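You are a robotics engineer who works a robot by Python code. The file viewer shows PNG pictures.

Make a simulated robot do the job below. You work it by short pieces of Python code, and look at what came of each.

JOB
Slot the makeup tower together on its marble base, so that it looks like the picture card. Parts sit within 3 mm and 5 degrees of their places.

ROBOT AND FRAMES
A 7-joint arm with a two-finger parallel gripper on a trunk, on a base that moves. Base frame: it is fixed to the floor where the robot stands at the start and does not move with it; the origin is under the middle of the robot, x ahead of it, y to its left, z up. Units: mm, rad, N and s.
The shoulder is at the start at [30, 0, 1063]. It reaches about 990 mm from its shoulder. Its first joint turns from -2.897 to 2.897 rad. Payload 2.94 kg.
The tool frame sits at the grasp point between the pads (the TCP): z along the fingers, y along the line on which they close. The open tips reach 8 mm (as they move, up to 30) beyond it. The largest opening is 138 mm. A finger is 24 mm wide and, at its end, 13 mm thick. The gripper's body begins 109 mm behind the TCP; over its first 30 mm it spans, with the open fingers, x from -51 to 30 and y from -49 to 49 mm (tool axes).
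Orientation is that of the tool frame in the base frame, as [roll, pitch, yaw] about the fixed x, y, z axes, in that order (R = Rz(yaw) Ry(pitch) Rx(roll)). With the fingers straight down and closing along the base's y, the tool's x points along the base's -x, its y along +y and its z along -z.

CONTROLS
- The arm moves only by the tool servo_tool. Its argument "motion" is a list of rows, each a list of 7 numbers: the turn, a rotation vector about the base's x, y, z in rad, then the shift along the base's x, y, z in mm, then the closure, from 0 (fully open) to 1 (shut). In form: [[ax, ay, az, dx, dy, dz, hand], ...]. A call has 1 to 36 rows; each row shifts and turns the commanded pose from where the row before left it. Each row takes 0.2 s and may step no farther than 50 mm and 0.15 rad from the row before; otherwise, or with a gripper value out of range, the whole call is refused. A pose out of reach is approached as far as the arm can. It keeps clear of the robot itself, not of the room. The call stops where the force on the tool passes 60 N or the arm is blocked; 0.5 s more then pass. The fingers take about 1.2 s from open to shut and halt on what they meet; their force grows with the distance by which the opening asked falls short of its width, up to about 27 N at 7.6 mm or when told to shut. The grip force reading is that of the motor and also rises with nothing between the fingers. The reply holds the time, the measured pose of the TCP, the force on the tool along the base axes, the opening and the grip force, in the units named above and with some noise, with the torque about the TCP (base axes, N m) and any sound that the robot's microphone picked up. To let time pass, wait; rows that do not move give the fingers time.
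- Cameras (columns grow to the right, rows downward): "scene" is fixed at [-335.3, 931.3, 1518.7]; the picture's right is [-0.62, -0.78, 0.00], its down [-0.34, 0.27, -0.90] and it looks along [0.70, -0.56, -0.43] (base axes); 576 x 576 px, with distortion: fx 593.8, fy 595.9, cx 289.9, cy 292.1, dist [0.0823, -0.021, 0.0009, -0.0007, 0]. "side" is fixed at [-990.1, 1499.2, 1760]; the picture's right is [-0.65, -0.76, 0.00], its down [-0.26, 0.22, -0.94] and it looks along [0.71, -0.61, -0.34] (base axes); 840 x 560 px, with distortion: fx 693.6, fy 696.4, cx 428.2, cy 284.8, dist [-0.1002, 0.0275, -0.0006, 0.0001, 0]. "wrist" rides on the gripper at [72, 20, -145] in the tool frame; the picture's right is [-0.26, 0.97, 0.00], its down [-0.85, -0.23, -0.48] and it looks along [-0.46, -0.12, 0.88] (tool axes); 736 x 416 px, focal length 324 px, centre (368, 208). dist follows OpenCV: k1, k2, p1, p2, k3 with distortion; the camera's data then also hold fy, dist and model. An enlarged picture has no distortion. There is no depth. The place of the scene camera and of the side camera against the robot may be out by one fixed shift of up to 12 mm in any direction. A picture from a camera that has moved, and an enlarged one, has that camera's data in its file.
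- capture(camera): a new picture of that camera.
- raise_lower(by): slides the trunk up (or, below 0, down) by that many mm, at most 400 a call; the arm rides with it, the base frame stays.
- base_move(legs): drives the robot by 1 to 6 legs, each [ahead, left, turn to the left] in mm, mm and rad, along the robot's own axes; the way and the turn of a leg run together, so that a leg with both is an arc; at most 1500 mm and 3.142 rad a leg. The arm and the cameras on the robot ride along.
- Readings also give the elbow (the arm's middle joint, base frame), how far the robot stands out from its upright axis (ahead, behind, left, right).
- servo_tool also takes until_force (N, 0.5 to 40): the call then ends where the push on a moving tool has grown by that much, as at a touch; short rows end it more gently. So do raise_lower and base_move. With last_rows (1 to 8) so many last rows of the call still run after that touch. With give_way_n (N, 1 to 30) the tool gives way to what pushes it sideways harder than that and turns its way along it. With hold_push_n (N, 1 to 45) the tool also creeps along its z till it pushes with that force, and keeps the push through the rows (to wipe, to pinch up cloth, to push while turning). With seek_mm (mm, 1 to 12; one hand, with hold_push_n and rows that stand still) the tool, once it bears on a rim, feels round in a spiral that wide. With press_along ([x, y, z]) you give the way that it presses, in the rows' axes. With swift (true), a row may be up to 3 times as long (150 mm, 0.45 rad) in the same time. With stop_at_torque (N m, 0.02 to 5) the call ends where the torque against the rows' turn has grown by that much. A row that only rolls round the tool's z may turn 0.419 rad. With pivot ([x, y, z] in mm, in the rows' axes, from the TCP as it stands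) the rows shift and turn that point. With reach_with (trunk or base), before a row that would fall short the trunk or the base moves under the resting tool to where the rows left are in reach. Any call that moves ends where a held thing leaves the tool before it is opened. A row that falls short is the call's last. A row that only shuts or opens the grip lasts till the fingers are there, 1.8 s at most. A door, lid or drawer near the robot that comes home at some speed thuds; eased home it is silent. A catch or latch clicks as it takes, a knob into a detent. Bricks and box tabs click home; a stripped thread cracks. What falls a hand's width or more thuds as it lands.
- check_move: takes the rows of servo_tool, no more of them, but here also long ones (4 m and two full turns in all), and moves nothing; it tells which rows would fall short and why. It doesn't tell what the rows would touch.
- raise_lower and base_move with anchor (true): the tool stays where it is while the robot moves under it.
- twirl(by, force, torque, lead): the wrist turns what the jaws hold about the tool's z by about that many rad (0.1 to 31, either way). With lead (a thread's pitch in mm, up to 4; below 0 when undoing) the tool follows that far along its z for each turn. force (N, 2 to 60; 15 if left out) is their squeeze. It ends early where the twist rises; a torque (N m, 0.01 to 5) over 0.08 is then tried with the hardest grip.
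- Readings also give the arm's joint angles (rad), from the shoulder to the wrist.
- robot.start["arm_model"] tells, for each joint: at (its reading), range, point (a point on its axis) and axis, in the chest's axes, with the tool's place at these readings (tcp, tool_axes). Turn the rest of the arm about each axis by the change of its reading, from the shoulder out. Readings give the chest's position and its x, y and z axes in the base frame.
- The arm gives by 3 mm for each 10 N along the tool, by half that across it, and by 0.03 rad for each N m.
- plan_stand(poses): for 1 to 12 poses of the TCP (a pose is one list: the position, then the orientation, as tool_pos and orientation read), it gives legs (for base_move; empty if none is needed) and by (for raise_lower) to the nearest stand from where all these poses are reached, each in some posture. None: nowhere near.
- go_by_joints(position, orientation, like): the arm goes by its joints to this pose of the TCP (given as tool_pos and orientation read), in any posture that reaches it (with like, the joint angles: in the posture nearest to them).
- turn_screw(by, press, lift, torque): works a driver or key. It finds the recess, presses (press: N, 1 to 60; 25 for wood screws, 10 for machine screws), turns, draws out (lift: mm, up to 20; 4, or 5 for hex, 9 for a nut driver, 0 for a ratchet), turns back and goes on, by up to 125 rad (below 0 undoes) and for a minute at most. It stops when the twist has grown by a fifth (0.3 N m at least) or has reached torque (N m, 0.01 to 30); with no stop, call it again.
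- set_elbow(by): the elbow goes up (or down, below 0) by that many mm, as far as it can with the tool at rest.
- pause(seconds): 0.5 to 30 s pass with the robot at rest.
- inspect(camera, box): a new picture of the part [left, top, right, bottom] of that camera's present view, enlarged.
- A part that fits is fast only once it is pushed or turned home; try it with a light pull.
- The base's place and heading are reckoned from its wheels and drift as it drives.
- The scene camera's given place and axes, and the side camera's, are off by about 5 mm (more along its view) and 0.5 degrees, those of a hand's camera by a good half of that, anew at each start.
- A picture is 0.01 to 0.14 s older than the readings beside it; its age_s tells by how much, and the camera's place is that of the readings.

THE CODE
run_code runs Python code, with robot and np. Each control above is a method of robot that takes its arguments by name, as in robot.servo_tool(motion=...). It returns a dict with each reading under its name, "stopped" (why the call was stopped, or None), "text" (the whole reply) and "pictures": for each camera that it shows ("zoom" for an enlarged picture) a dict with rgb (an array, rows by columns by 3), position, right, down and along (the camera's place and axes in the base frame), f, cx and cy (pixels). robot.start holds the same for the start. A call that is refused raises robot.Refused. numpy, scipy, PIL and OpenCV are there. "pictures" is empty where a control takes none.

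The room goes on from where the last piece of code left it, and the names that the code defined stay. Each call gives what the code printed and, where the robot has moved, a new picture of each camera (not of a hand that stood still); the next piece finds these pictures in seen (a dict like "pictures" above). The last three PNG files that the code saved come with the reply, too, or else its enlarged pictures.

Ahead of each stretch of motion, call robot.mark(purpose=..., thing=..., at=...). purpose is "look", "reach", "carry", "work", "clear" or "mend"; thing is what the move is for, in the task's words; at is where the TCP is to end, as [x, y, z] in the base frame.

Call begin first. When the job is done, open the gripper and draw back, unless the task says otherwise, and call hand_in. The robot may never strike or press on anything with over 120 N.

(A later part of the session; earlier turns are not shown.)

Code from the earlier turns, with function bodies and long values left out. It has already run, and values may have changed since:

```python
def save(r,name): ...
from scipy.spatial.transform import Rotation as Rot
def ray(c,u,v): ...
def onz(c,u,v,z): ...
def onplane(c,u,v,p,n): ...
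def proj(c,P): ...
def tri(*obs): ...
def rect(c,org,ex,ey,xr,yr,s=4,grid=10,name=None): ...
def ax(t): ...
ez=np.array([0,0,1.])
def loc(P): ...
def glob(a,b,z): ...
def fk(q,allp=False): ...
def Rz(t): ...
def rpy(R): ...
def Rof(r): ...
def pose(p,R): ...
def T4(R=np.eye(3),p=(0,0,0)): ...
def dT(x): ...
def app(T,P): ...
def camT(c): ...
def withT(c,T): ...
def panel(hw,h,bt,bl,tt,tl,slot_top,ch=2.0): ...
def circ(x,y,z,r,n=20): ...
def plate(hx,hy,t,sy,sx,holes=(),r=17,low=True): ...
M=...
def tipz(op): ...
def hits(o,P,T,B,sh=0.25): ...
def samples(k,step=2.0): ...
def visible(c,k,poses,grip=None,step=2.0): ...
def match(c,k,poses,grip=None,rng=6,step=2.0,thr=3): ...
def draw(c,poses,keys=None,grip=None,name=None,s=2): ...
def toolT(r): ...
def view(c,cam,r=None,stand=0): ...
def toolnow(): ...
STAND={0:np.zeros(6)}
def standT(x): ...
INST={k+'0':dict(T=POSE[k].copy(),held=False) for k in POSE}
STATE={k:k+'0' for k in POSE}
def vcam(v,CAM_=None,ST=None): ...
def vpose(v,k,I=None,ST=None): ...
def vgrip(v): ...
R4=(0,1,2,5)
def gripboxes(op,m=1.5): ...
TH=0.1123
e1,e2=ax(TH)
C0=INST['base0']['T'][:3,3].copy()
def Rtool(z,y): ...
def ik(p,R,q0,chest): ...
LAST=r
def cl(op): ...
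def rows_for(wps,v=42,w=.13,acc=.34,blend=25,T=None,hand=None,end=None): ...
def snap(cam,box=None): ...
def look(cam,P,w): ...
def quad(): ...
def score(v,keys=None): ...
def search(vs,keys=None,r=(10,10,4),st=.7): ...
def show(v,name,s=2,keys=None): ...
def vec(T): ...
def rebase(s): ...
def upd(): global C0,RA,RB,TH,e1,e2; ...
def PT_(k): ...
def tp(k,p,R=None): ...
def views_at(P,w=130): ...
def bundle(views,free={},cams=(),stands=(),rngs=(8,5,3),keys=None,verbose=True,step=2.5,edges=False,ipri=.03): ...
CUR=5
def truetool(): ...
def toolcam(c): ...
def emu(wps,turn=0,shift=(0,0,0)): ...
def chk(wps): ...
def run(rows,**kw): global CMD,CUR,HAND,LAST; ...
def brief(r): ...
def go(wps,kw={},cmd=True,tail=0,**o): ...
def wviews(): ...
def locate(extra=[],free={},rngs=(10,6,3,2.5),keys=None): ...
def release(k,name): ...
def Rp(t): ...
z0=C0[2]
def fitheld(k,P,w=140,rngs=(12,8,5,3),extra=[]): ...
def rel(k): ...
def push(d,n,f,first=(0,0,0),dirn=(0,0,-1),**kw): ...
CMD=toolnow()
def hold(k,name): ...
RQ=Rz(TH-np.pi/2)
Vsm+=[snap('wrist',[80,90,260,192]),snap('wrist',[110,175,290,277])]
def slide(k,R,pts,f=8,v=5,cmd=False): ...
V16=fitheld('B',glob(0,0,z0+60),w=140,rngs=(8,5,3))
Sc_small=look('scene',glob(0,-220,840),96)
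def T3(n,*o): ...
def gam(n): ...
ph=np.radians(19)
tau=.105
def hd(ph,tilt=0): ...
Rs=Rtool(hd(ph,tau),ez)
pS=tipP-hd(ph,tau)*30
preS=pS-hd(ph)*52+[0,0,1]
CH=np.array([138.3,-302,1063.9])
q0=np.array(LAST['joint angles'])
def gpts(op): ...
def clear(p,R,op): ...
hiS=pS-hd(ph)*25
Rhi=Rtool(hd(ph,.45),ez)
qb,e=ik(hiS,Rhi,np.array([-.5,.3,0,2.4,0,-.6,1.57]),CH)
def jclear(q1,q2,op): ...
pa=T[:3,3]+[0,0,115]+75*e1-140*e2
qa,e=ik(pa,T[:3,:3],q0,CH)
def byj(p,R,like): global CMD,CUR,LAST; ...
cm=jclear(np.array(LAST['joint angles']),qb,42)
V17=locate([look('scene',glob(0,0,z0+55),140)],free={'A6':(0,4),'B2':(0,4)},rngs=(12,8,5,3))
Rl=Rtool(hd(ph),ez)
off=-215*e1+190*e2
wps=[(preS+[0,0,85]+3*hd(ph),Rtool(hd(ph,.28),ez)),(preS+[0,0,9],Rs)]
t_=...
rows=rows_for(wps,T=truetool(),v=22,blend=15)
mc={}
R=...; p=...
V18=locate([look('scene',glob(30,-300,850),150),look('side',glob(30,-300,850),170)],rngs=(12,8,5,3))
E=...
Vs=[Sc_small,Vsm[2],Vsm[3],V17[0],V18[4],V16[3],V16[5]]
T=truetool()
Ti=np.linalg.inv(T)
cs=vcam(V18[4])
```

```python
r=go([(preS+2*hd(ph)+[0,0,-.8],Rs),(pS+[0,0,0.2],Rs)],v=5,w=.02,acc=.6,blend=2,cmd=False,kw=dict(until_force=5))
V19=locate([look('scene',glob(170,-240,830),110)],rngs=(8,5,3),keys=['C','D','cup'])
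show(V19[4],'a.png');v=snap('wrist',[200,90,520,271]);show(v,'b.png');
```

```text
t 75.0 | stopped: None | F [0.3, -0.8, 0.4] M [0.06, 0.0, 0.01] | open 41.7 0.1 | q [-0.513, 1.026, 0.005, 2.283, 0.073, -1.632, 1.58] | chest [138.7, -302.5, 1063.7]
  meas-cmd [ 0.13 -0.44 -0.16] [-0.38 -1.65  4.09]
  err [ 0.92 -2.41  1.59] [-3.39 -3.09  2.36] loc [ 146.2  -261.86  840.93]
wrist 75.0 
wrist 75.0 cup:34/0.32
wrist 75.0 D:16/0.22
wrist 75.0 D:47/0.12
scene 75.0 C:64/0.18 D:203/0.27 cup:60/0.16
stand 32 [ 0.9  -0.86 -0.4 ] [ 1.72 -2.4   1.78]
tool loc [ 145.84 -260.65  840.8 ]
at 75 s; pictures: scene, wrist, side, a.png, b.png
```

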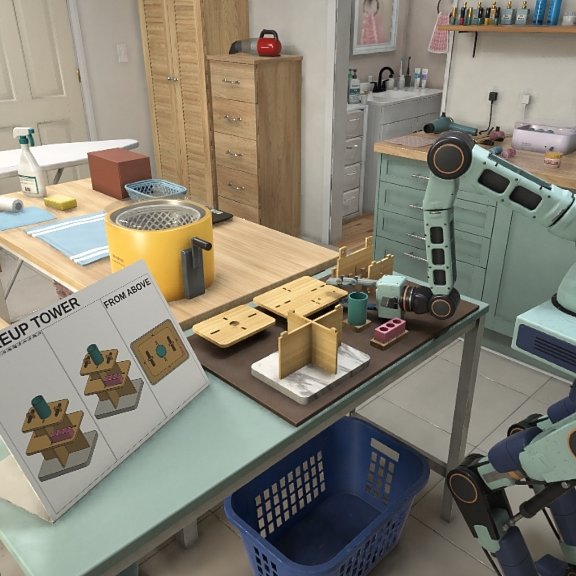

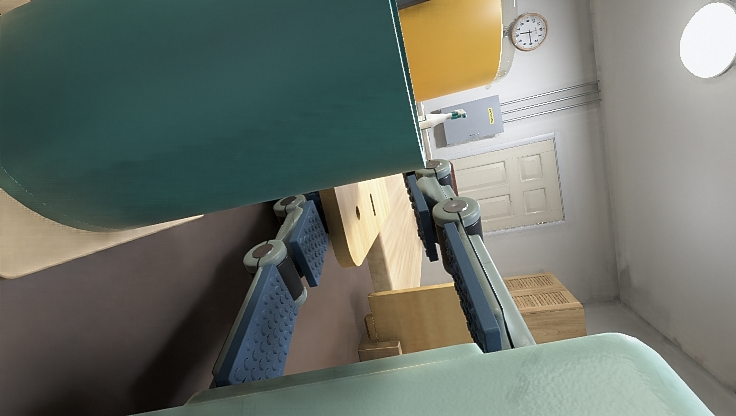

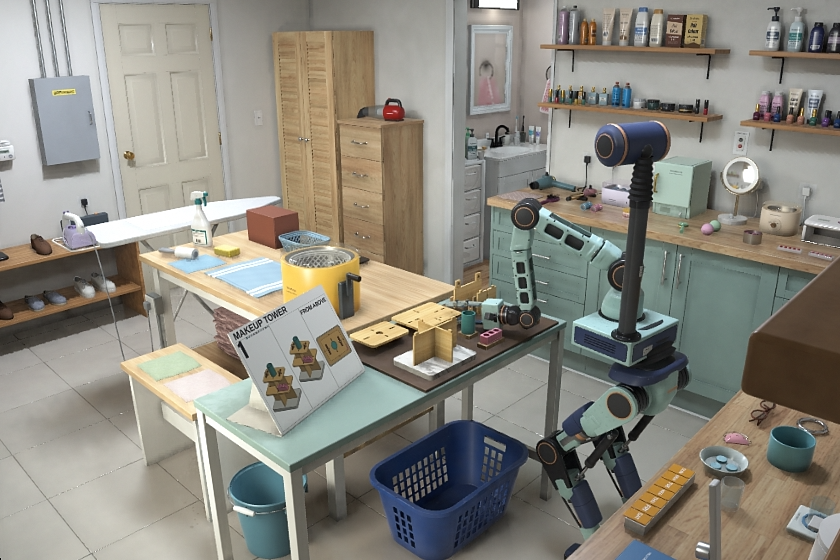

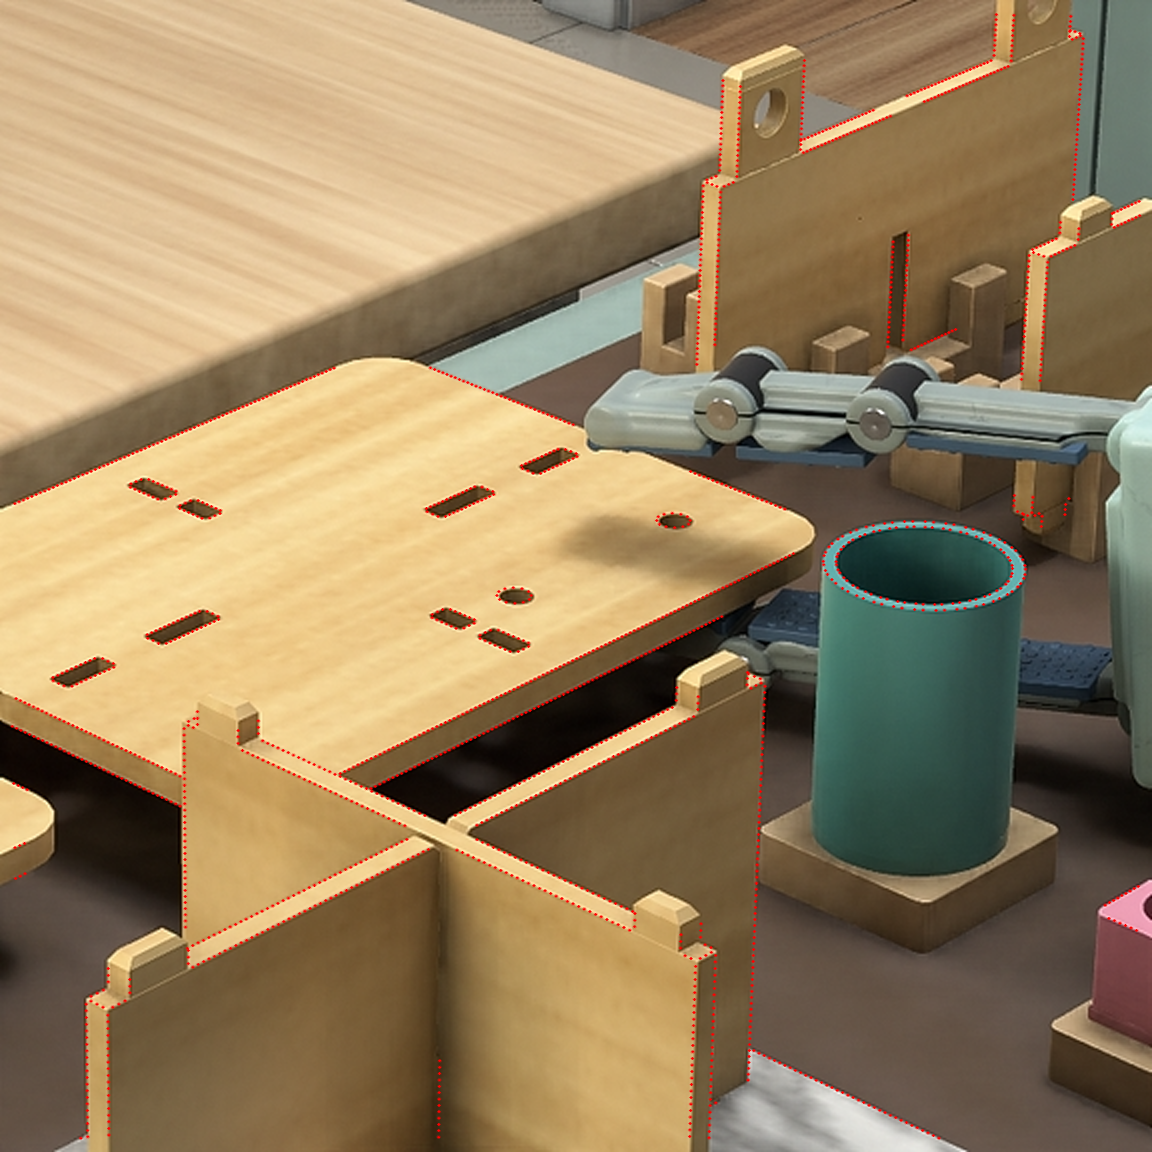

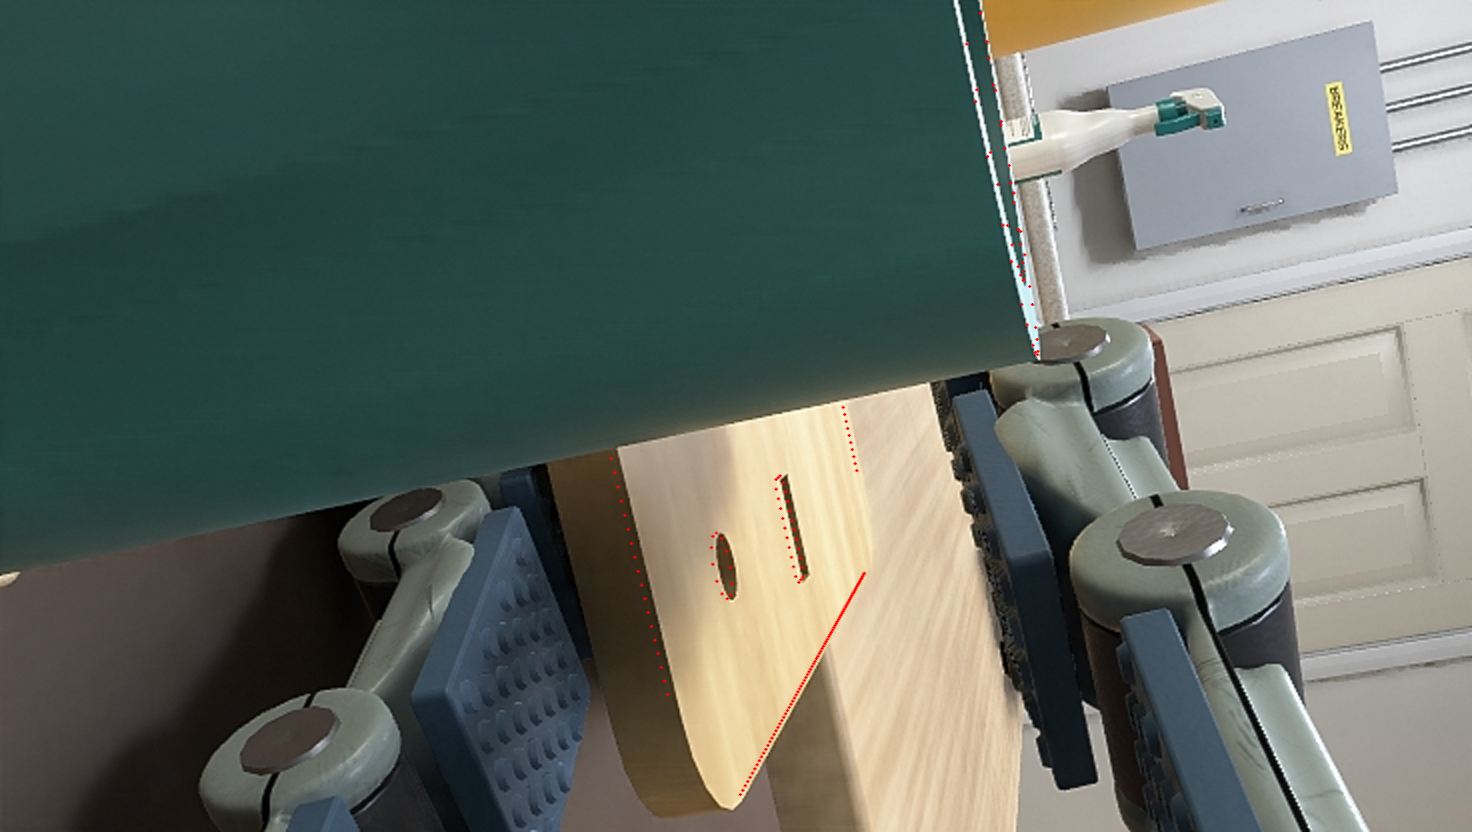

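```python
d=hd(ph)*.5
rows=[[0,0,0,*map(float,d),cl(o)] for o in(35,28,21,14)]+[[0,0,0,0,0,0,1.0]]
r=run(rows)
T=truetool();X=T4(Rot.from_rotvec(T[:3,0]*tau).as_matrix());pv=glob(250,-143,821)
INST['mid1']=dict(T=np.linalg.inv(T)@T4(p=pv)@X@T4(p=-pv)@PT_('mid'),held=True);STATE['mid']='mid1';print(INST['mid1']['T'])
V20=[look('scene',glob(200,-200,835),120),look('side',glob(200,-200,835),140),snap('wrist',[200,90,520,271])]
bundle(V20,{'mid1':range(6)},keys=['mid'],rngs=(14,10,6,3),ipri=.3);print(INST['mid1']['T']);rel('mid')
show(V20[0],'a.png');show(V20[2],'b.png');
```

```text
t 77.2 | stopped: None | F [-0.2, 0.5, 0.3] M [0.04, -0.02, 0.0] | open 7.8 26.8 | q [-0.511, 1.026, 0.005, 2.276, 0.072, -1.623, 1.58] | chest [138.7, -302.4, 1063.7]
  meas-cmd [ 0.35  0.23 -1.01] [-2.1   0.55  4.08]
[[-0.33  0.94  0.   43.68]
 [ 0.   -0.    1.    3.4 ]
 [ 0.94  0.33 -0.   87.18]
 [ 0.    0.    0.    1.  ]]
scene 77.2 mid:440/0.05
side 77.2 mid:417/0.05
wrist 77.2 
mid1 [43.95  3.02 87.58] [-1022.52 -1429.99 -1453.97] 
[[-0.32  0.95 -0.   43.95]
 [-0.02 -0.    1.    3.02]
 [ 0.95  0.32  0.02 87.58]
 [ 0.    0.    0.    1.  ]]
mid at [ 216.26 -189.22   24.73] rot mrad (about a,b,z) [-35.92 118.72   7.04]
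at 77 s; pictures: scene, wrist, side, a.png, b.png
```

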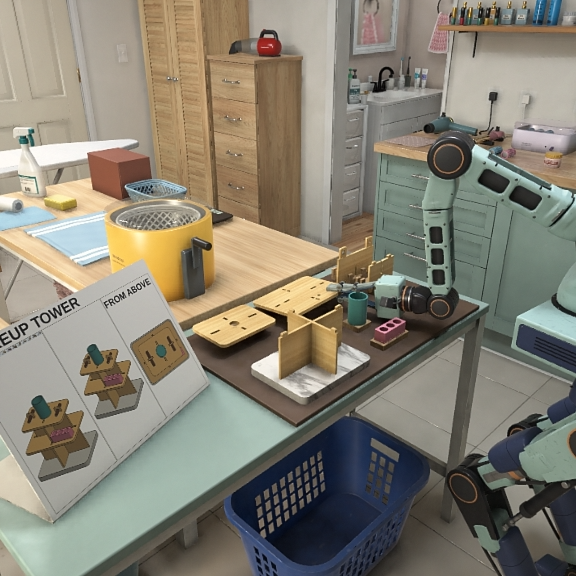

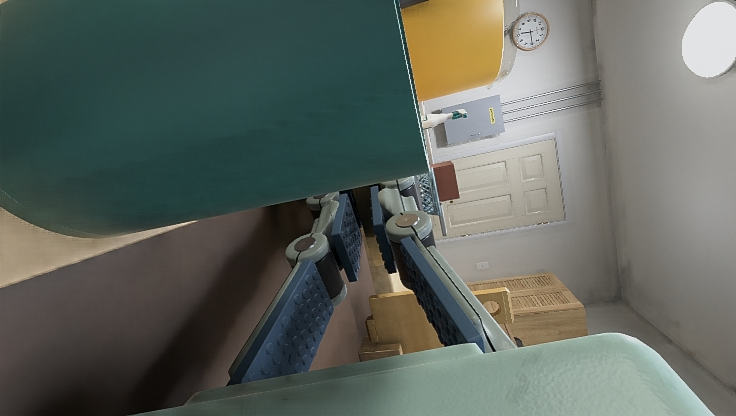

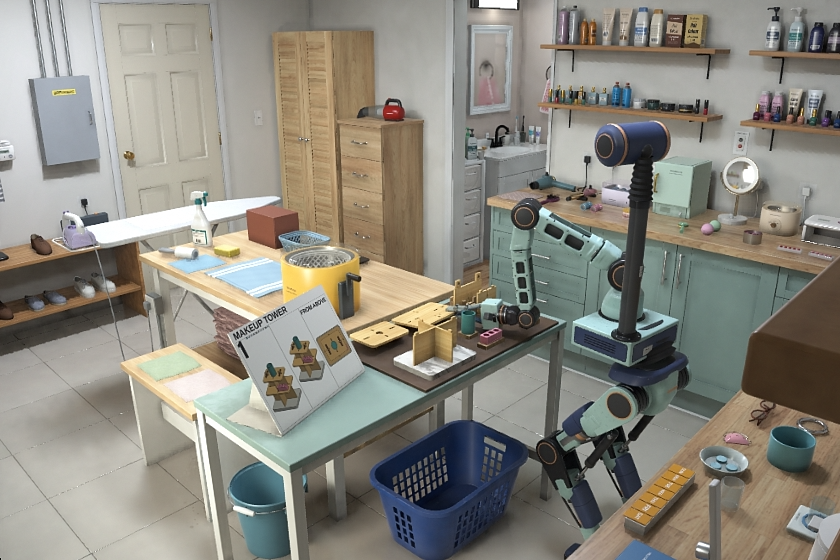

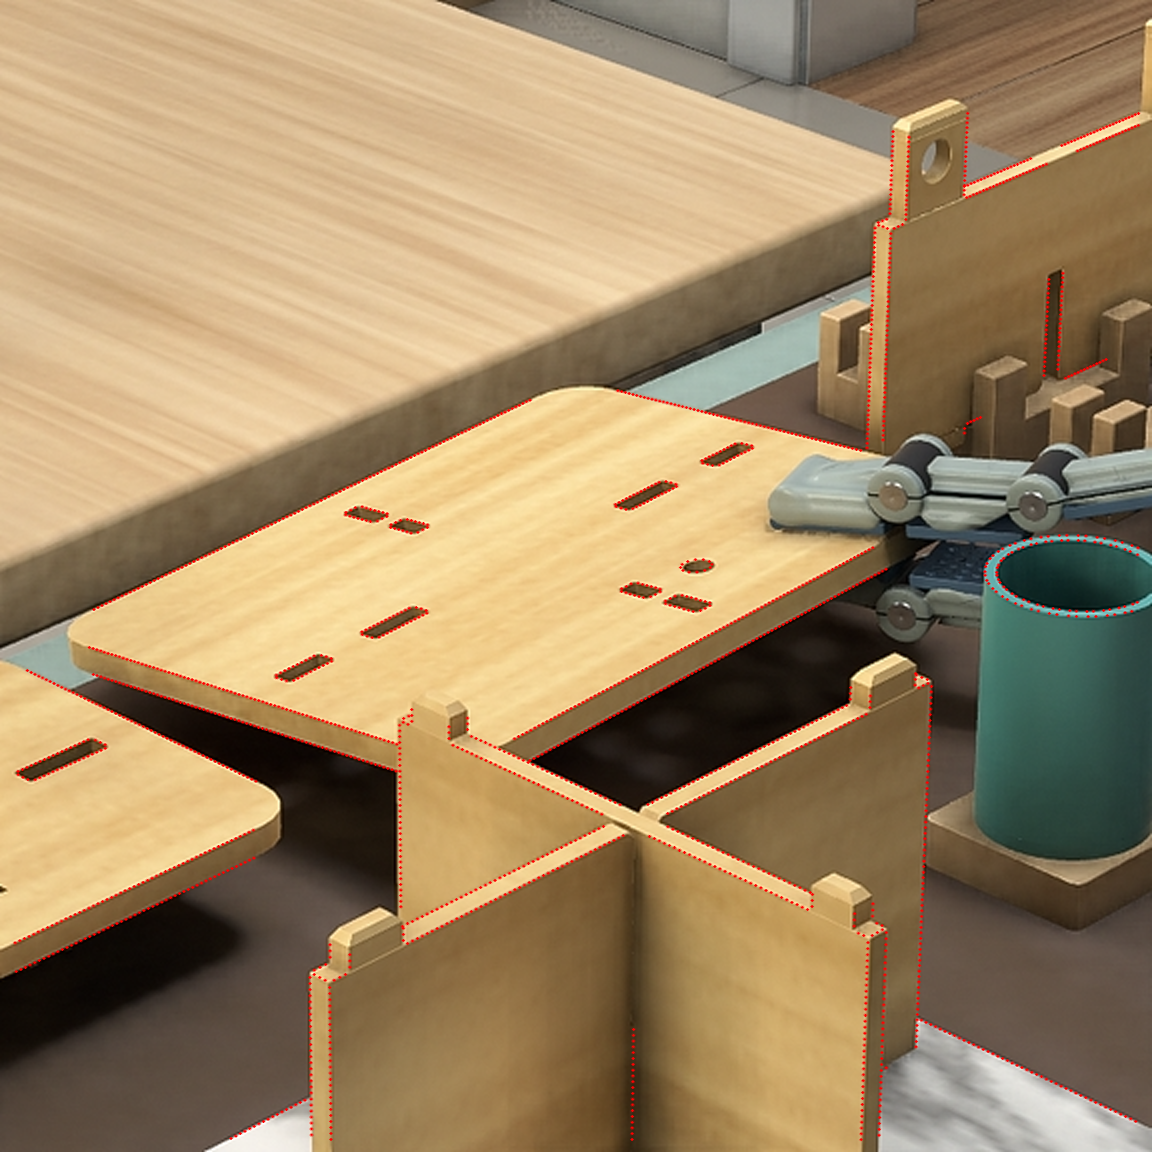

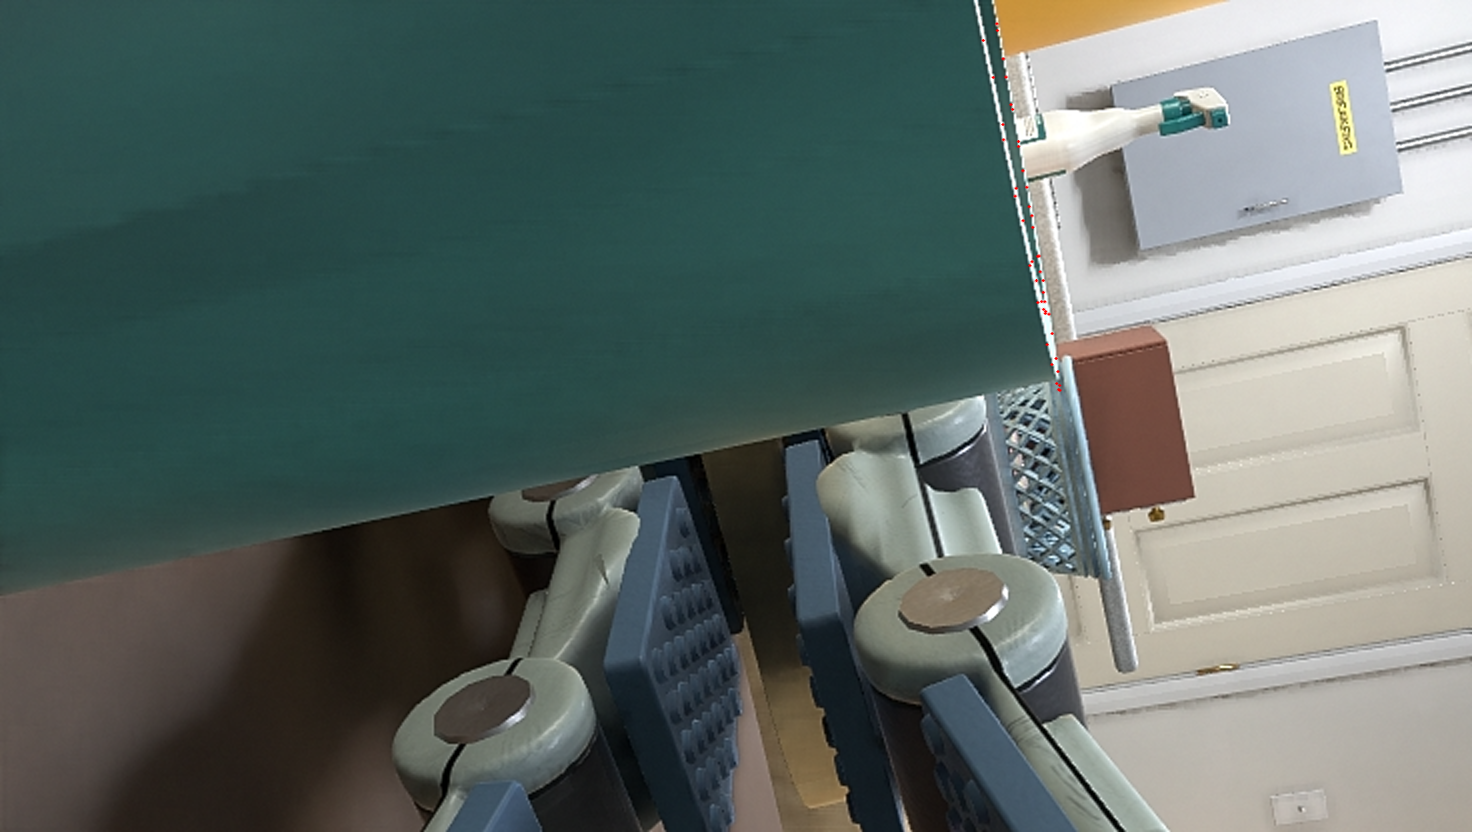

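```python
robot.mark(purpose='carry',thing='middle shelf',at=tp('mid',glob(0,0,z0+108))[0].tolist())
T=truetool()
wps=[(T[:3,3]+[0,0,55],T[:3,:3]),tp('mid',glob(215,-185,z0+160)),tp('mid',glob(0,0,z0+160)),tp('mid',glob(0,0,z0+134))]
t_=chk(wps);print(t_);assert t_.startswith('every')
r=go(wps,v=26,blend=16,acc=.25,end=.18)
def fitheld(k,P,w=140,rngs=(12,8,5,3),extra=[],free={}):
    V=[look('scene',P,w),look('side',P,int(w*1.15)),snap('wrist',[170,0,550,215])]+wviews()+extra
    bundle(V[2:],{},stands=(CUR,),keys=[j for j in STATE if j!=k],rngs=(10,6,3),verbose=False)
    bundle(V,{STATE[k]:range(6),**free},stands=(CUR,),rngs=rngs,ipri=.1)
    rel(k);return V
if not r['stopped']:
    V21=fitheld('mid',glob(0,0,z0+90),w=150)
    show(V21[0],'a.png');show(V21[3],'b.png')
```

```text
every row is in reach
t 82.0 | stopped: None | F [-0.2, -0.4, -2.3] M [-0.14, 0.12, -0.04] | open 7.8 26.8 | q [-1.199, 0.848, 0.295, 2.339, 0.948, -1.777, 1.459] | chest [138.8, -302.3, 1064.2]
  meas-cmd [0.5  0.1  0.08] [-0.61  2.14  3.63]
  err [-0.03 -0.48 -0.21] [-0.41  2.22  3.57] loc [-68.9  -70.15 938.36]
scene 82.0 A:108/0.26 B:104/0.34 C:125/0.12 D:144/0.23 base:204/0.07 mid:447/0.07 top:129/0.08 pink:15/0.24 cup:28/0.22
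side 82.0 A:122/0.22 B:106/0.18 C:167/0.15 D:233/0.11 base:208/0.11 mid:445/0.11 top:363/0.07 pink:54/0.07
wrist 82.0 A:95/0.39 B:135/0.99 mid:192/0.15
wrist 82.0 A:95/0.43 B:167/0.87 base:49/0.45 mid:192/0.20
wrist 82.0 mid:56/0.21
wrist 82.0 A:21/0.38 base:85/0.31 mid:2/0.07 cup:2/1.11
wrist 82.0 
stand 34 [ 0.67 -1.39 -1.5 ] [ 2.61 -0.84  4.28]
mid1 [43.38  3.   88.99] [-1023.93 -1429.84 -1459.61] 
mid at [  0.5   -1.1  132.87] rot mrad (about a,b,z) [-3.43  3.19  3.14]
at 82 s; pictures: scene, wrist, side, a.png, b.png
```

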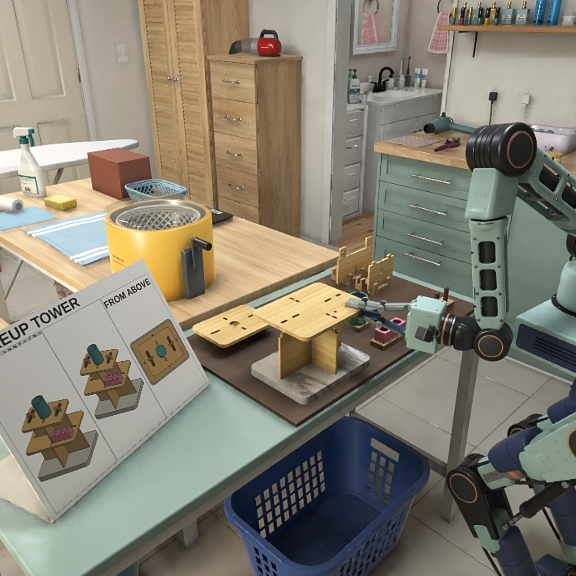

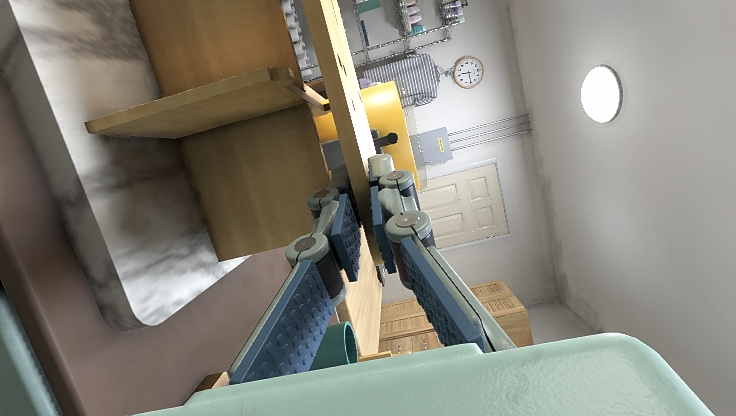

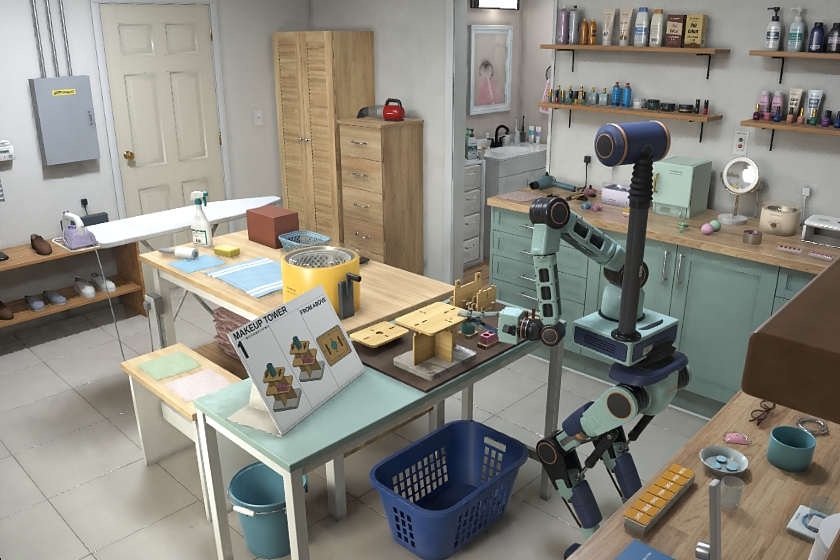

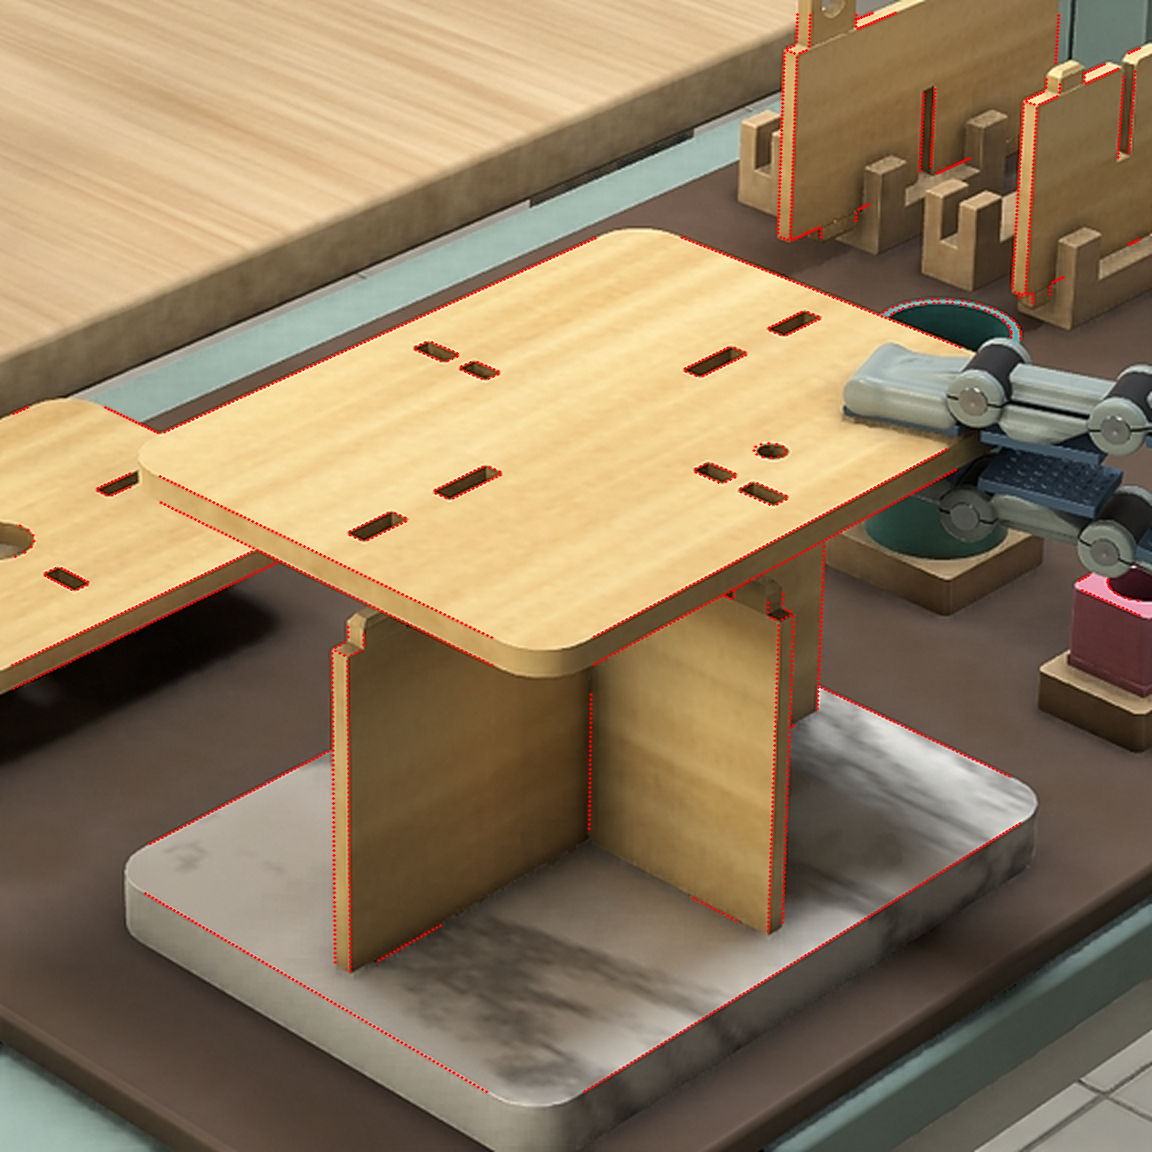

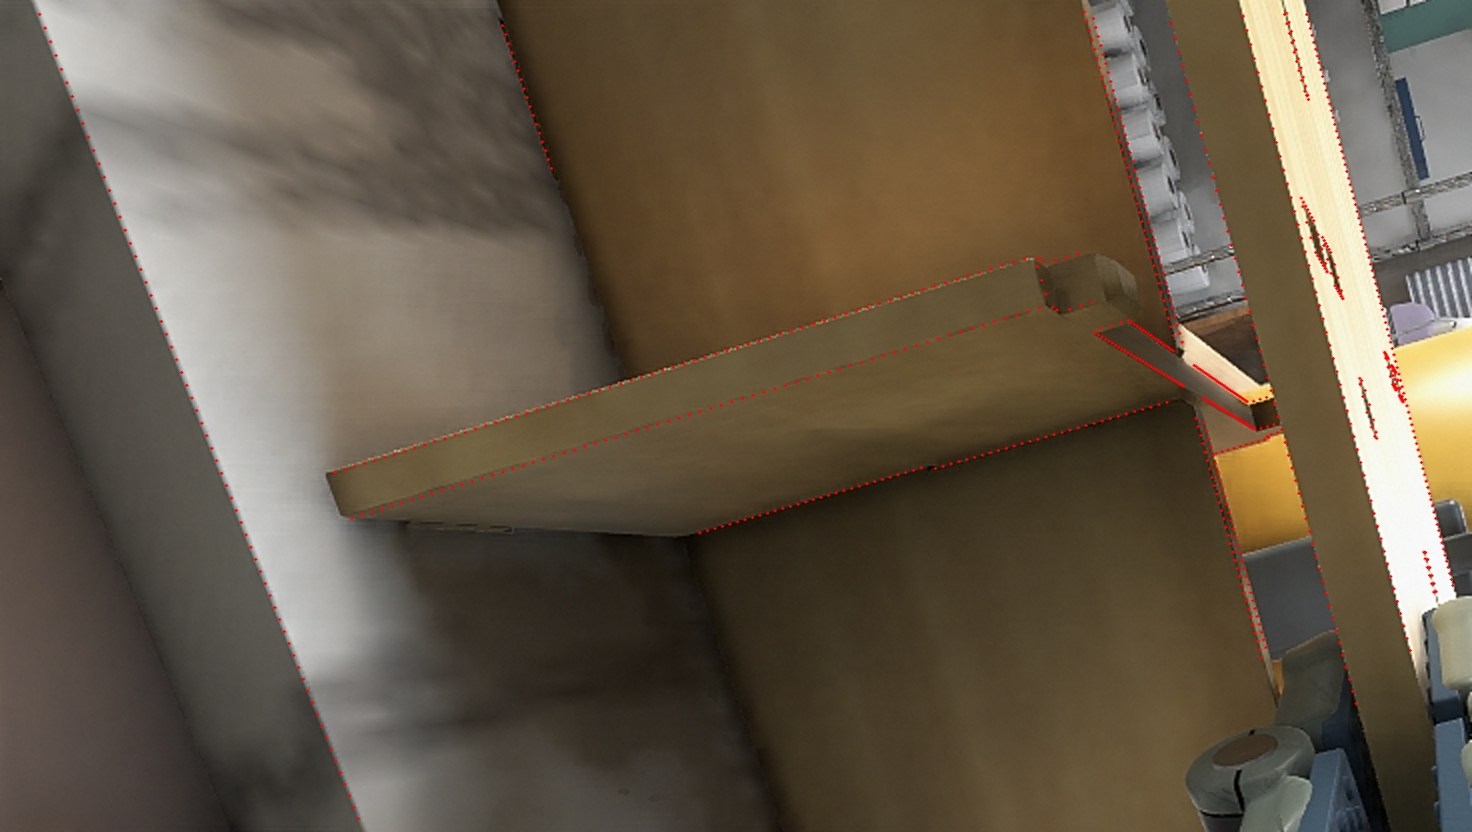

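```python
bundle(V21+[V17[4],V19[4]],{'A6':range(6),'B2':range(6),'mid1':range(6)},stands=(CUR,),rngs=(5,3),verbose=False,ipri=.3)
for k in('A','B','mid'):rel(k)
def crosstop(k1,k2,h): return (app(PT_(k1),[0,0,h])+app(PT_(k2),[0,0,h]))/2
ct=crosstop('A','B',104);print(loc(app(PT_('A'),[0,0,104])),loc(app(PT_('B'),[0,0,104])))
ca,cb,_=loc(ct)
r=go([tp('mid',glob(ca,cb,z0+119))],cmd=False,v=6,acc=.5,end=.3)
V22=fitheld('mid',glob(0,0,z0+90),w=150,rngs=(6,3))
show(V22[3],'b.png');
```

```text
A at [ 0.32 -0.56 -0.16] rot mrad (about a,b,z) [ 1.18 -0.56  0.83]
B at [-0.27 -0.27 -0.24] rot mrad (about a,b,z) [ 1.9  -0.13 -3.03]
mid at [  0.56  -1.15 132.81] rot mrad (about a,b,z) [-3.38  3.26  2.95]
[  0.26  -0.68 912.95] [ -0.29  -0.47 912.86]
t 83.2 | stopped: None | F [0.4, -0.5, -2.1] M [-0.13, 0.11, 0.0] | open 7.8 26.9 | q [-1.262, 0.888, 0.234, 2.309, 0.977, -1.766, 1.504] | chest [138.8, -302.3, 1063.5]
  meas-cmd [0.72 0.66 0.07] [ 1.15 -1.36 -2.23]
  err [ 0.23  0.59 -0.01] [ 1.78 -3.45 -5.88] loc [-69.94 -69.62 923.28]
scene 83.2 A:100/0.23 B:95/0.21 C:125/0.13 D:144/0.23 base:204/0.08 mid:447/0.08 top:134/0.08 cup:60/0.14
side 83.2 A:107/0.16 B:97/0.14 C:178/0.17 D:247/0.12 base:208/0.11 mid:446/0.10 top:337/0.07 pink:25/0.12 cup:35/0.24
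wrist 83.2 A:18/0.28 B:96/0.25 mid:191/0.13
wrist 83.2 A:18/0.25 B:130/0.31 base:47/0.33 mid:191/0.17
wrist 83.2 mid:57/0.12
wrist 83.2 A:15/0.20 base:83/0.24 mid:2/0.17 cup:16/0.51
wrist 83.2 cup:16/0.55
stand 35 [ 0.39 -1.44 -1.62] [1.   0.79 4.06]
mid1 [43.35  3.   88.91] [-1024.83 -1429.31 -1458.95] 
mid at [  0.46  -0.32 119.1 ] rot mrad (about a,b,z) [-0.22 -2.21 -4.96]
at 83 s; pictures: scene, wrist, side, b.png
```

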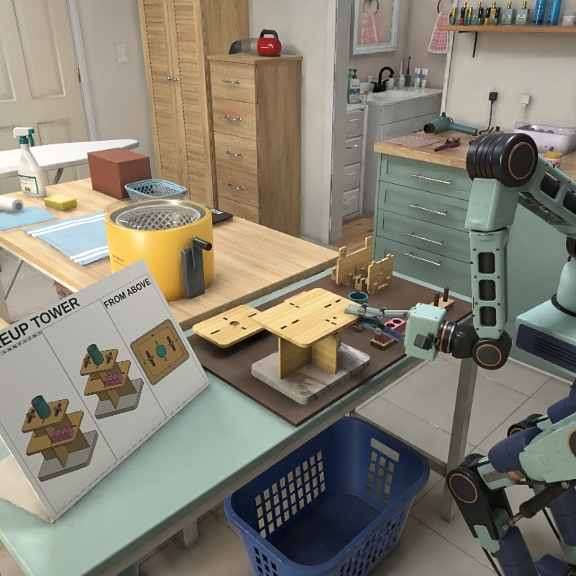

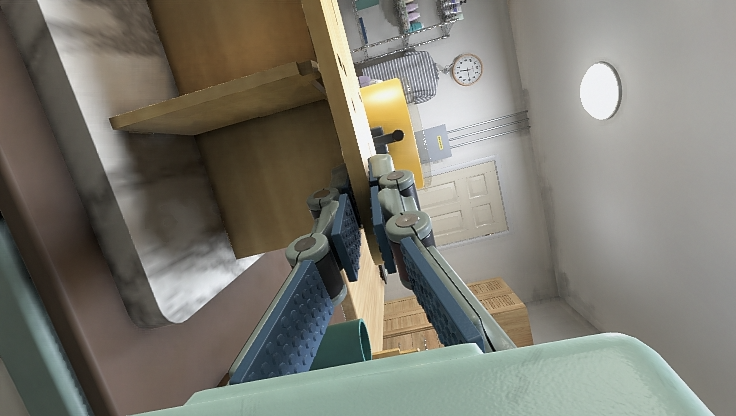

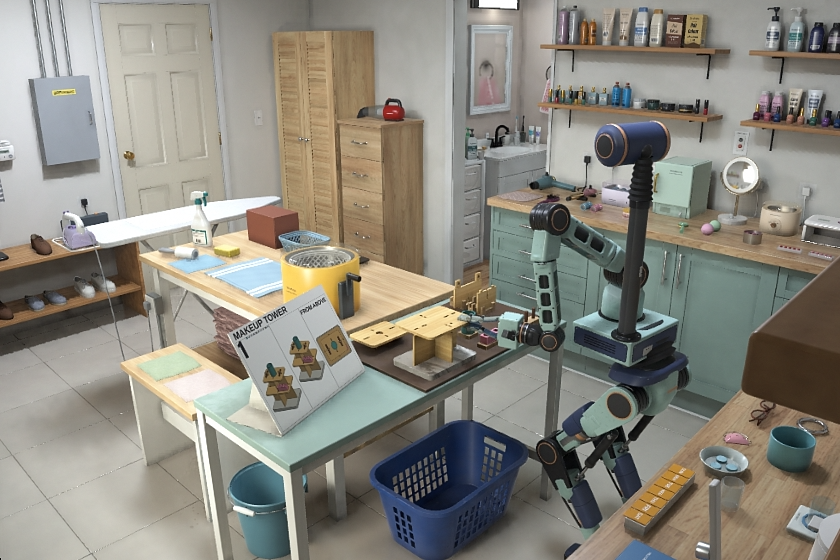

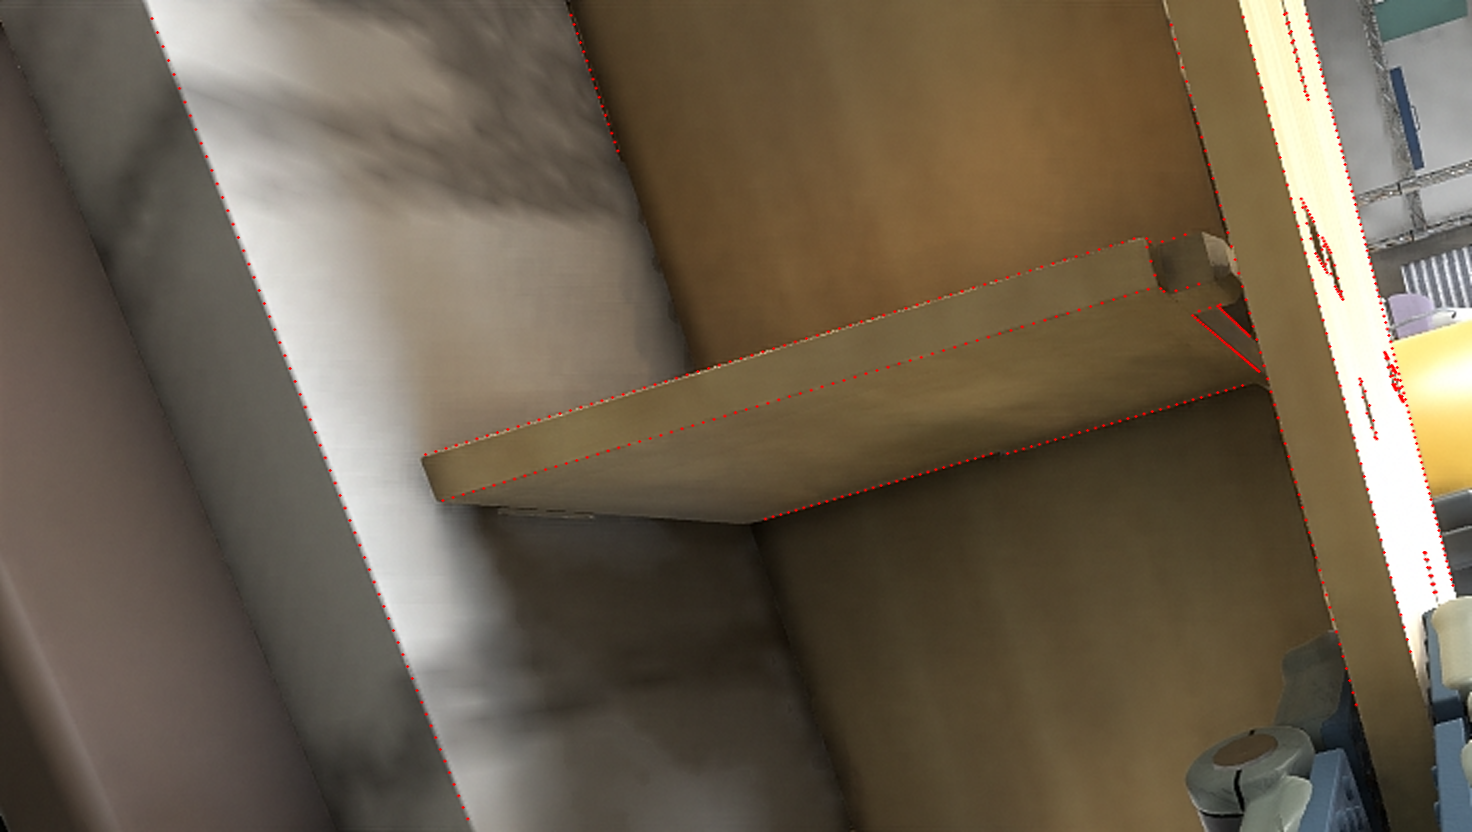

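```python
robot.mark(purpose='work',thing='middle shelf',at=tp('mid',glob(0,0,z0+108))[0].tolist())
rows=[[0,0,.002,*map(float,-.3*e1-.3*e2+[0,0,-2]),1]]+[[0,0,0,0,0,-2,1]]*5
r=run(rows,until_force=7)
V23=fitheld('mid',glob(0,0,z0+90),w=150,rngs=(8,5,3))
show(V23[0],'a.png');show(V23[3],'b.png');
```

```text
t 84.8 | stopped: None | F [-0.3, -0.5, -0.7] M [-0.08, 0.11, -0.01] | open 7.8 27.2 | q [-1.265, 0.925, 0.23, 2.295, 0.974, -1.78, 1.522] | chest [138.7, -302.4, 1063.5]
  meas-cmd [2.09 1.06 1.05] [ 2.26 -1.26 -2.7 ]
scene 84.8 A:85/0.17 B:82/0.92 C:125/0.13 D:144/0.23 base:204/0.10 mid:452/0.09 top:130/0.08 cup:60/0.14
side 84.8 A:92/0.11 B:90/0.63 C:178/0.16 D:248/0.11 base:208/0.11 mid:446/0.11 top:335/0.07 pink:31/0.07 cup:60/0.18
wrist 84.8 A:15/0.25 B:71/0.19 base:2/0.61 mid:192/0.13
wrist 84.8 A:15/0.26 B:93/0.40 base:46/0.37 mid:192/0.18
wrist 84.8 mid:56/0.25
wrist 84.8 A:10/0.23 base:82/0.26 mid:2/0.06 cup:19/0.49
wrist 84.8 cup:22/0.57
stand 36 [-1.13 -2.03 -1.7 ] [0.82 0.34 3.98]
mid1 [43.33  3.   88.92] [-1024.4  -1429.38 -1459.58] 
mid at [ -0.12  -0.66 108.  ] rot mrad (about a,b,z) [ 0.48 -2.38 -4.04]
at 85 s; pictures: scene, wrist, side, a.png, b.png
```

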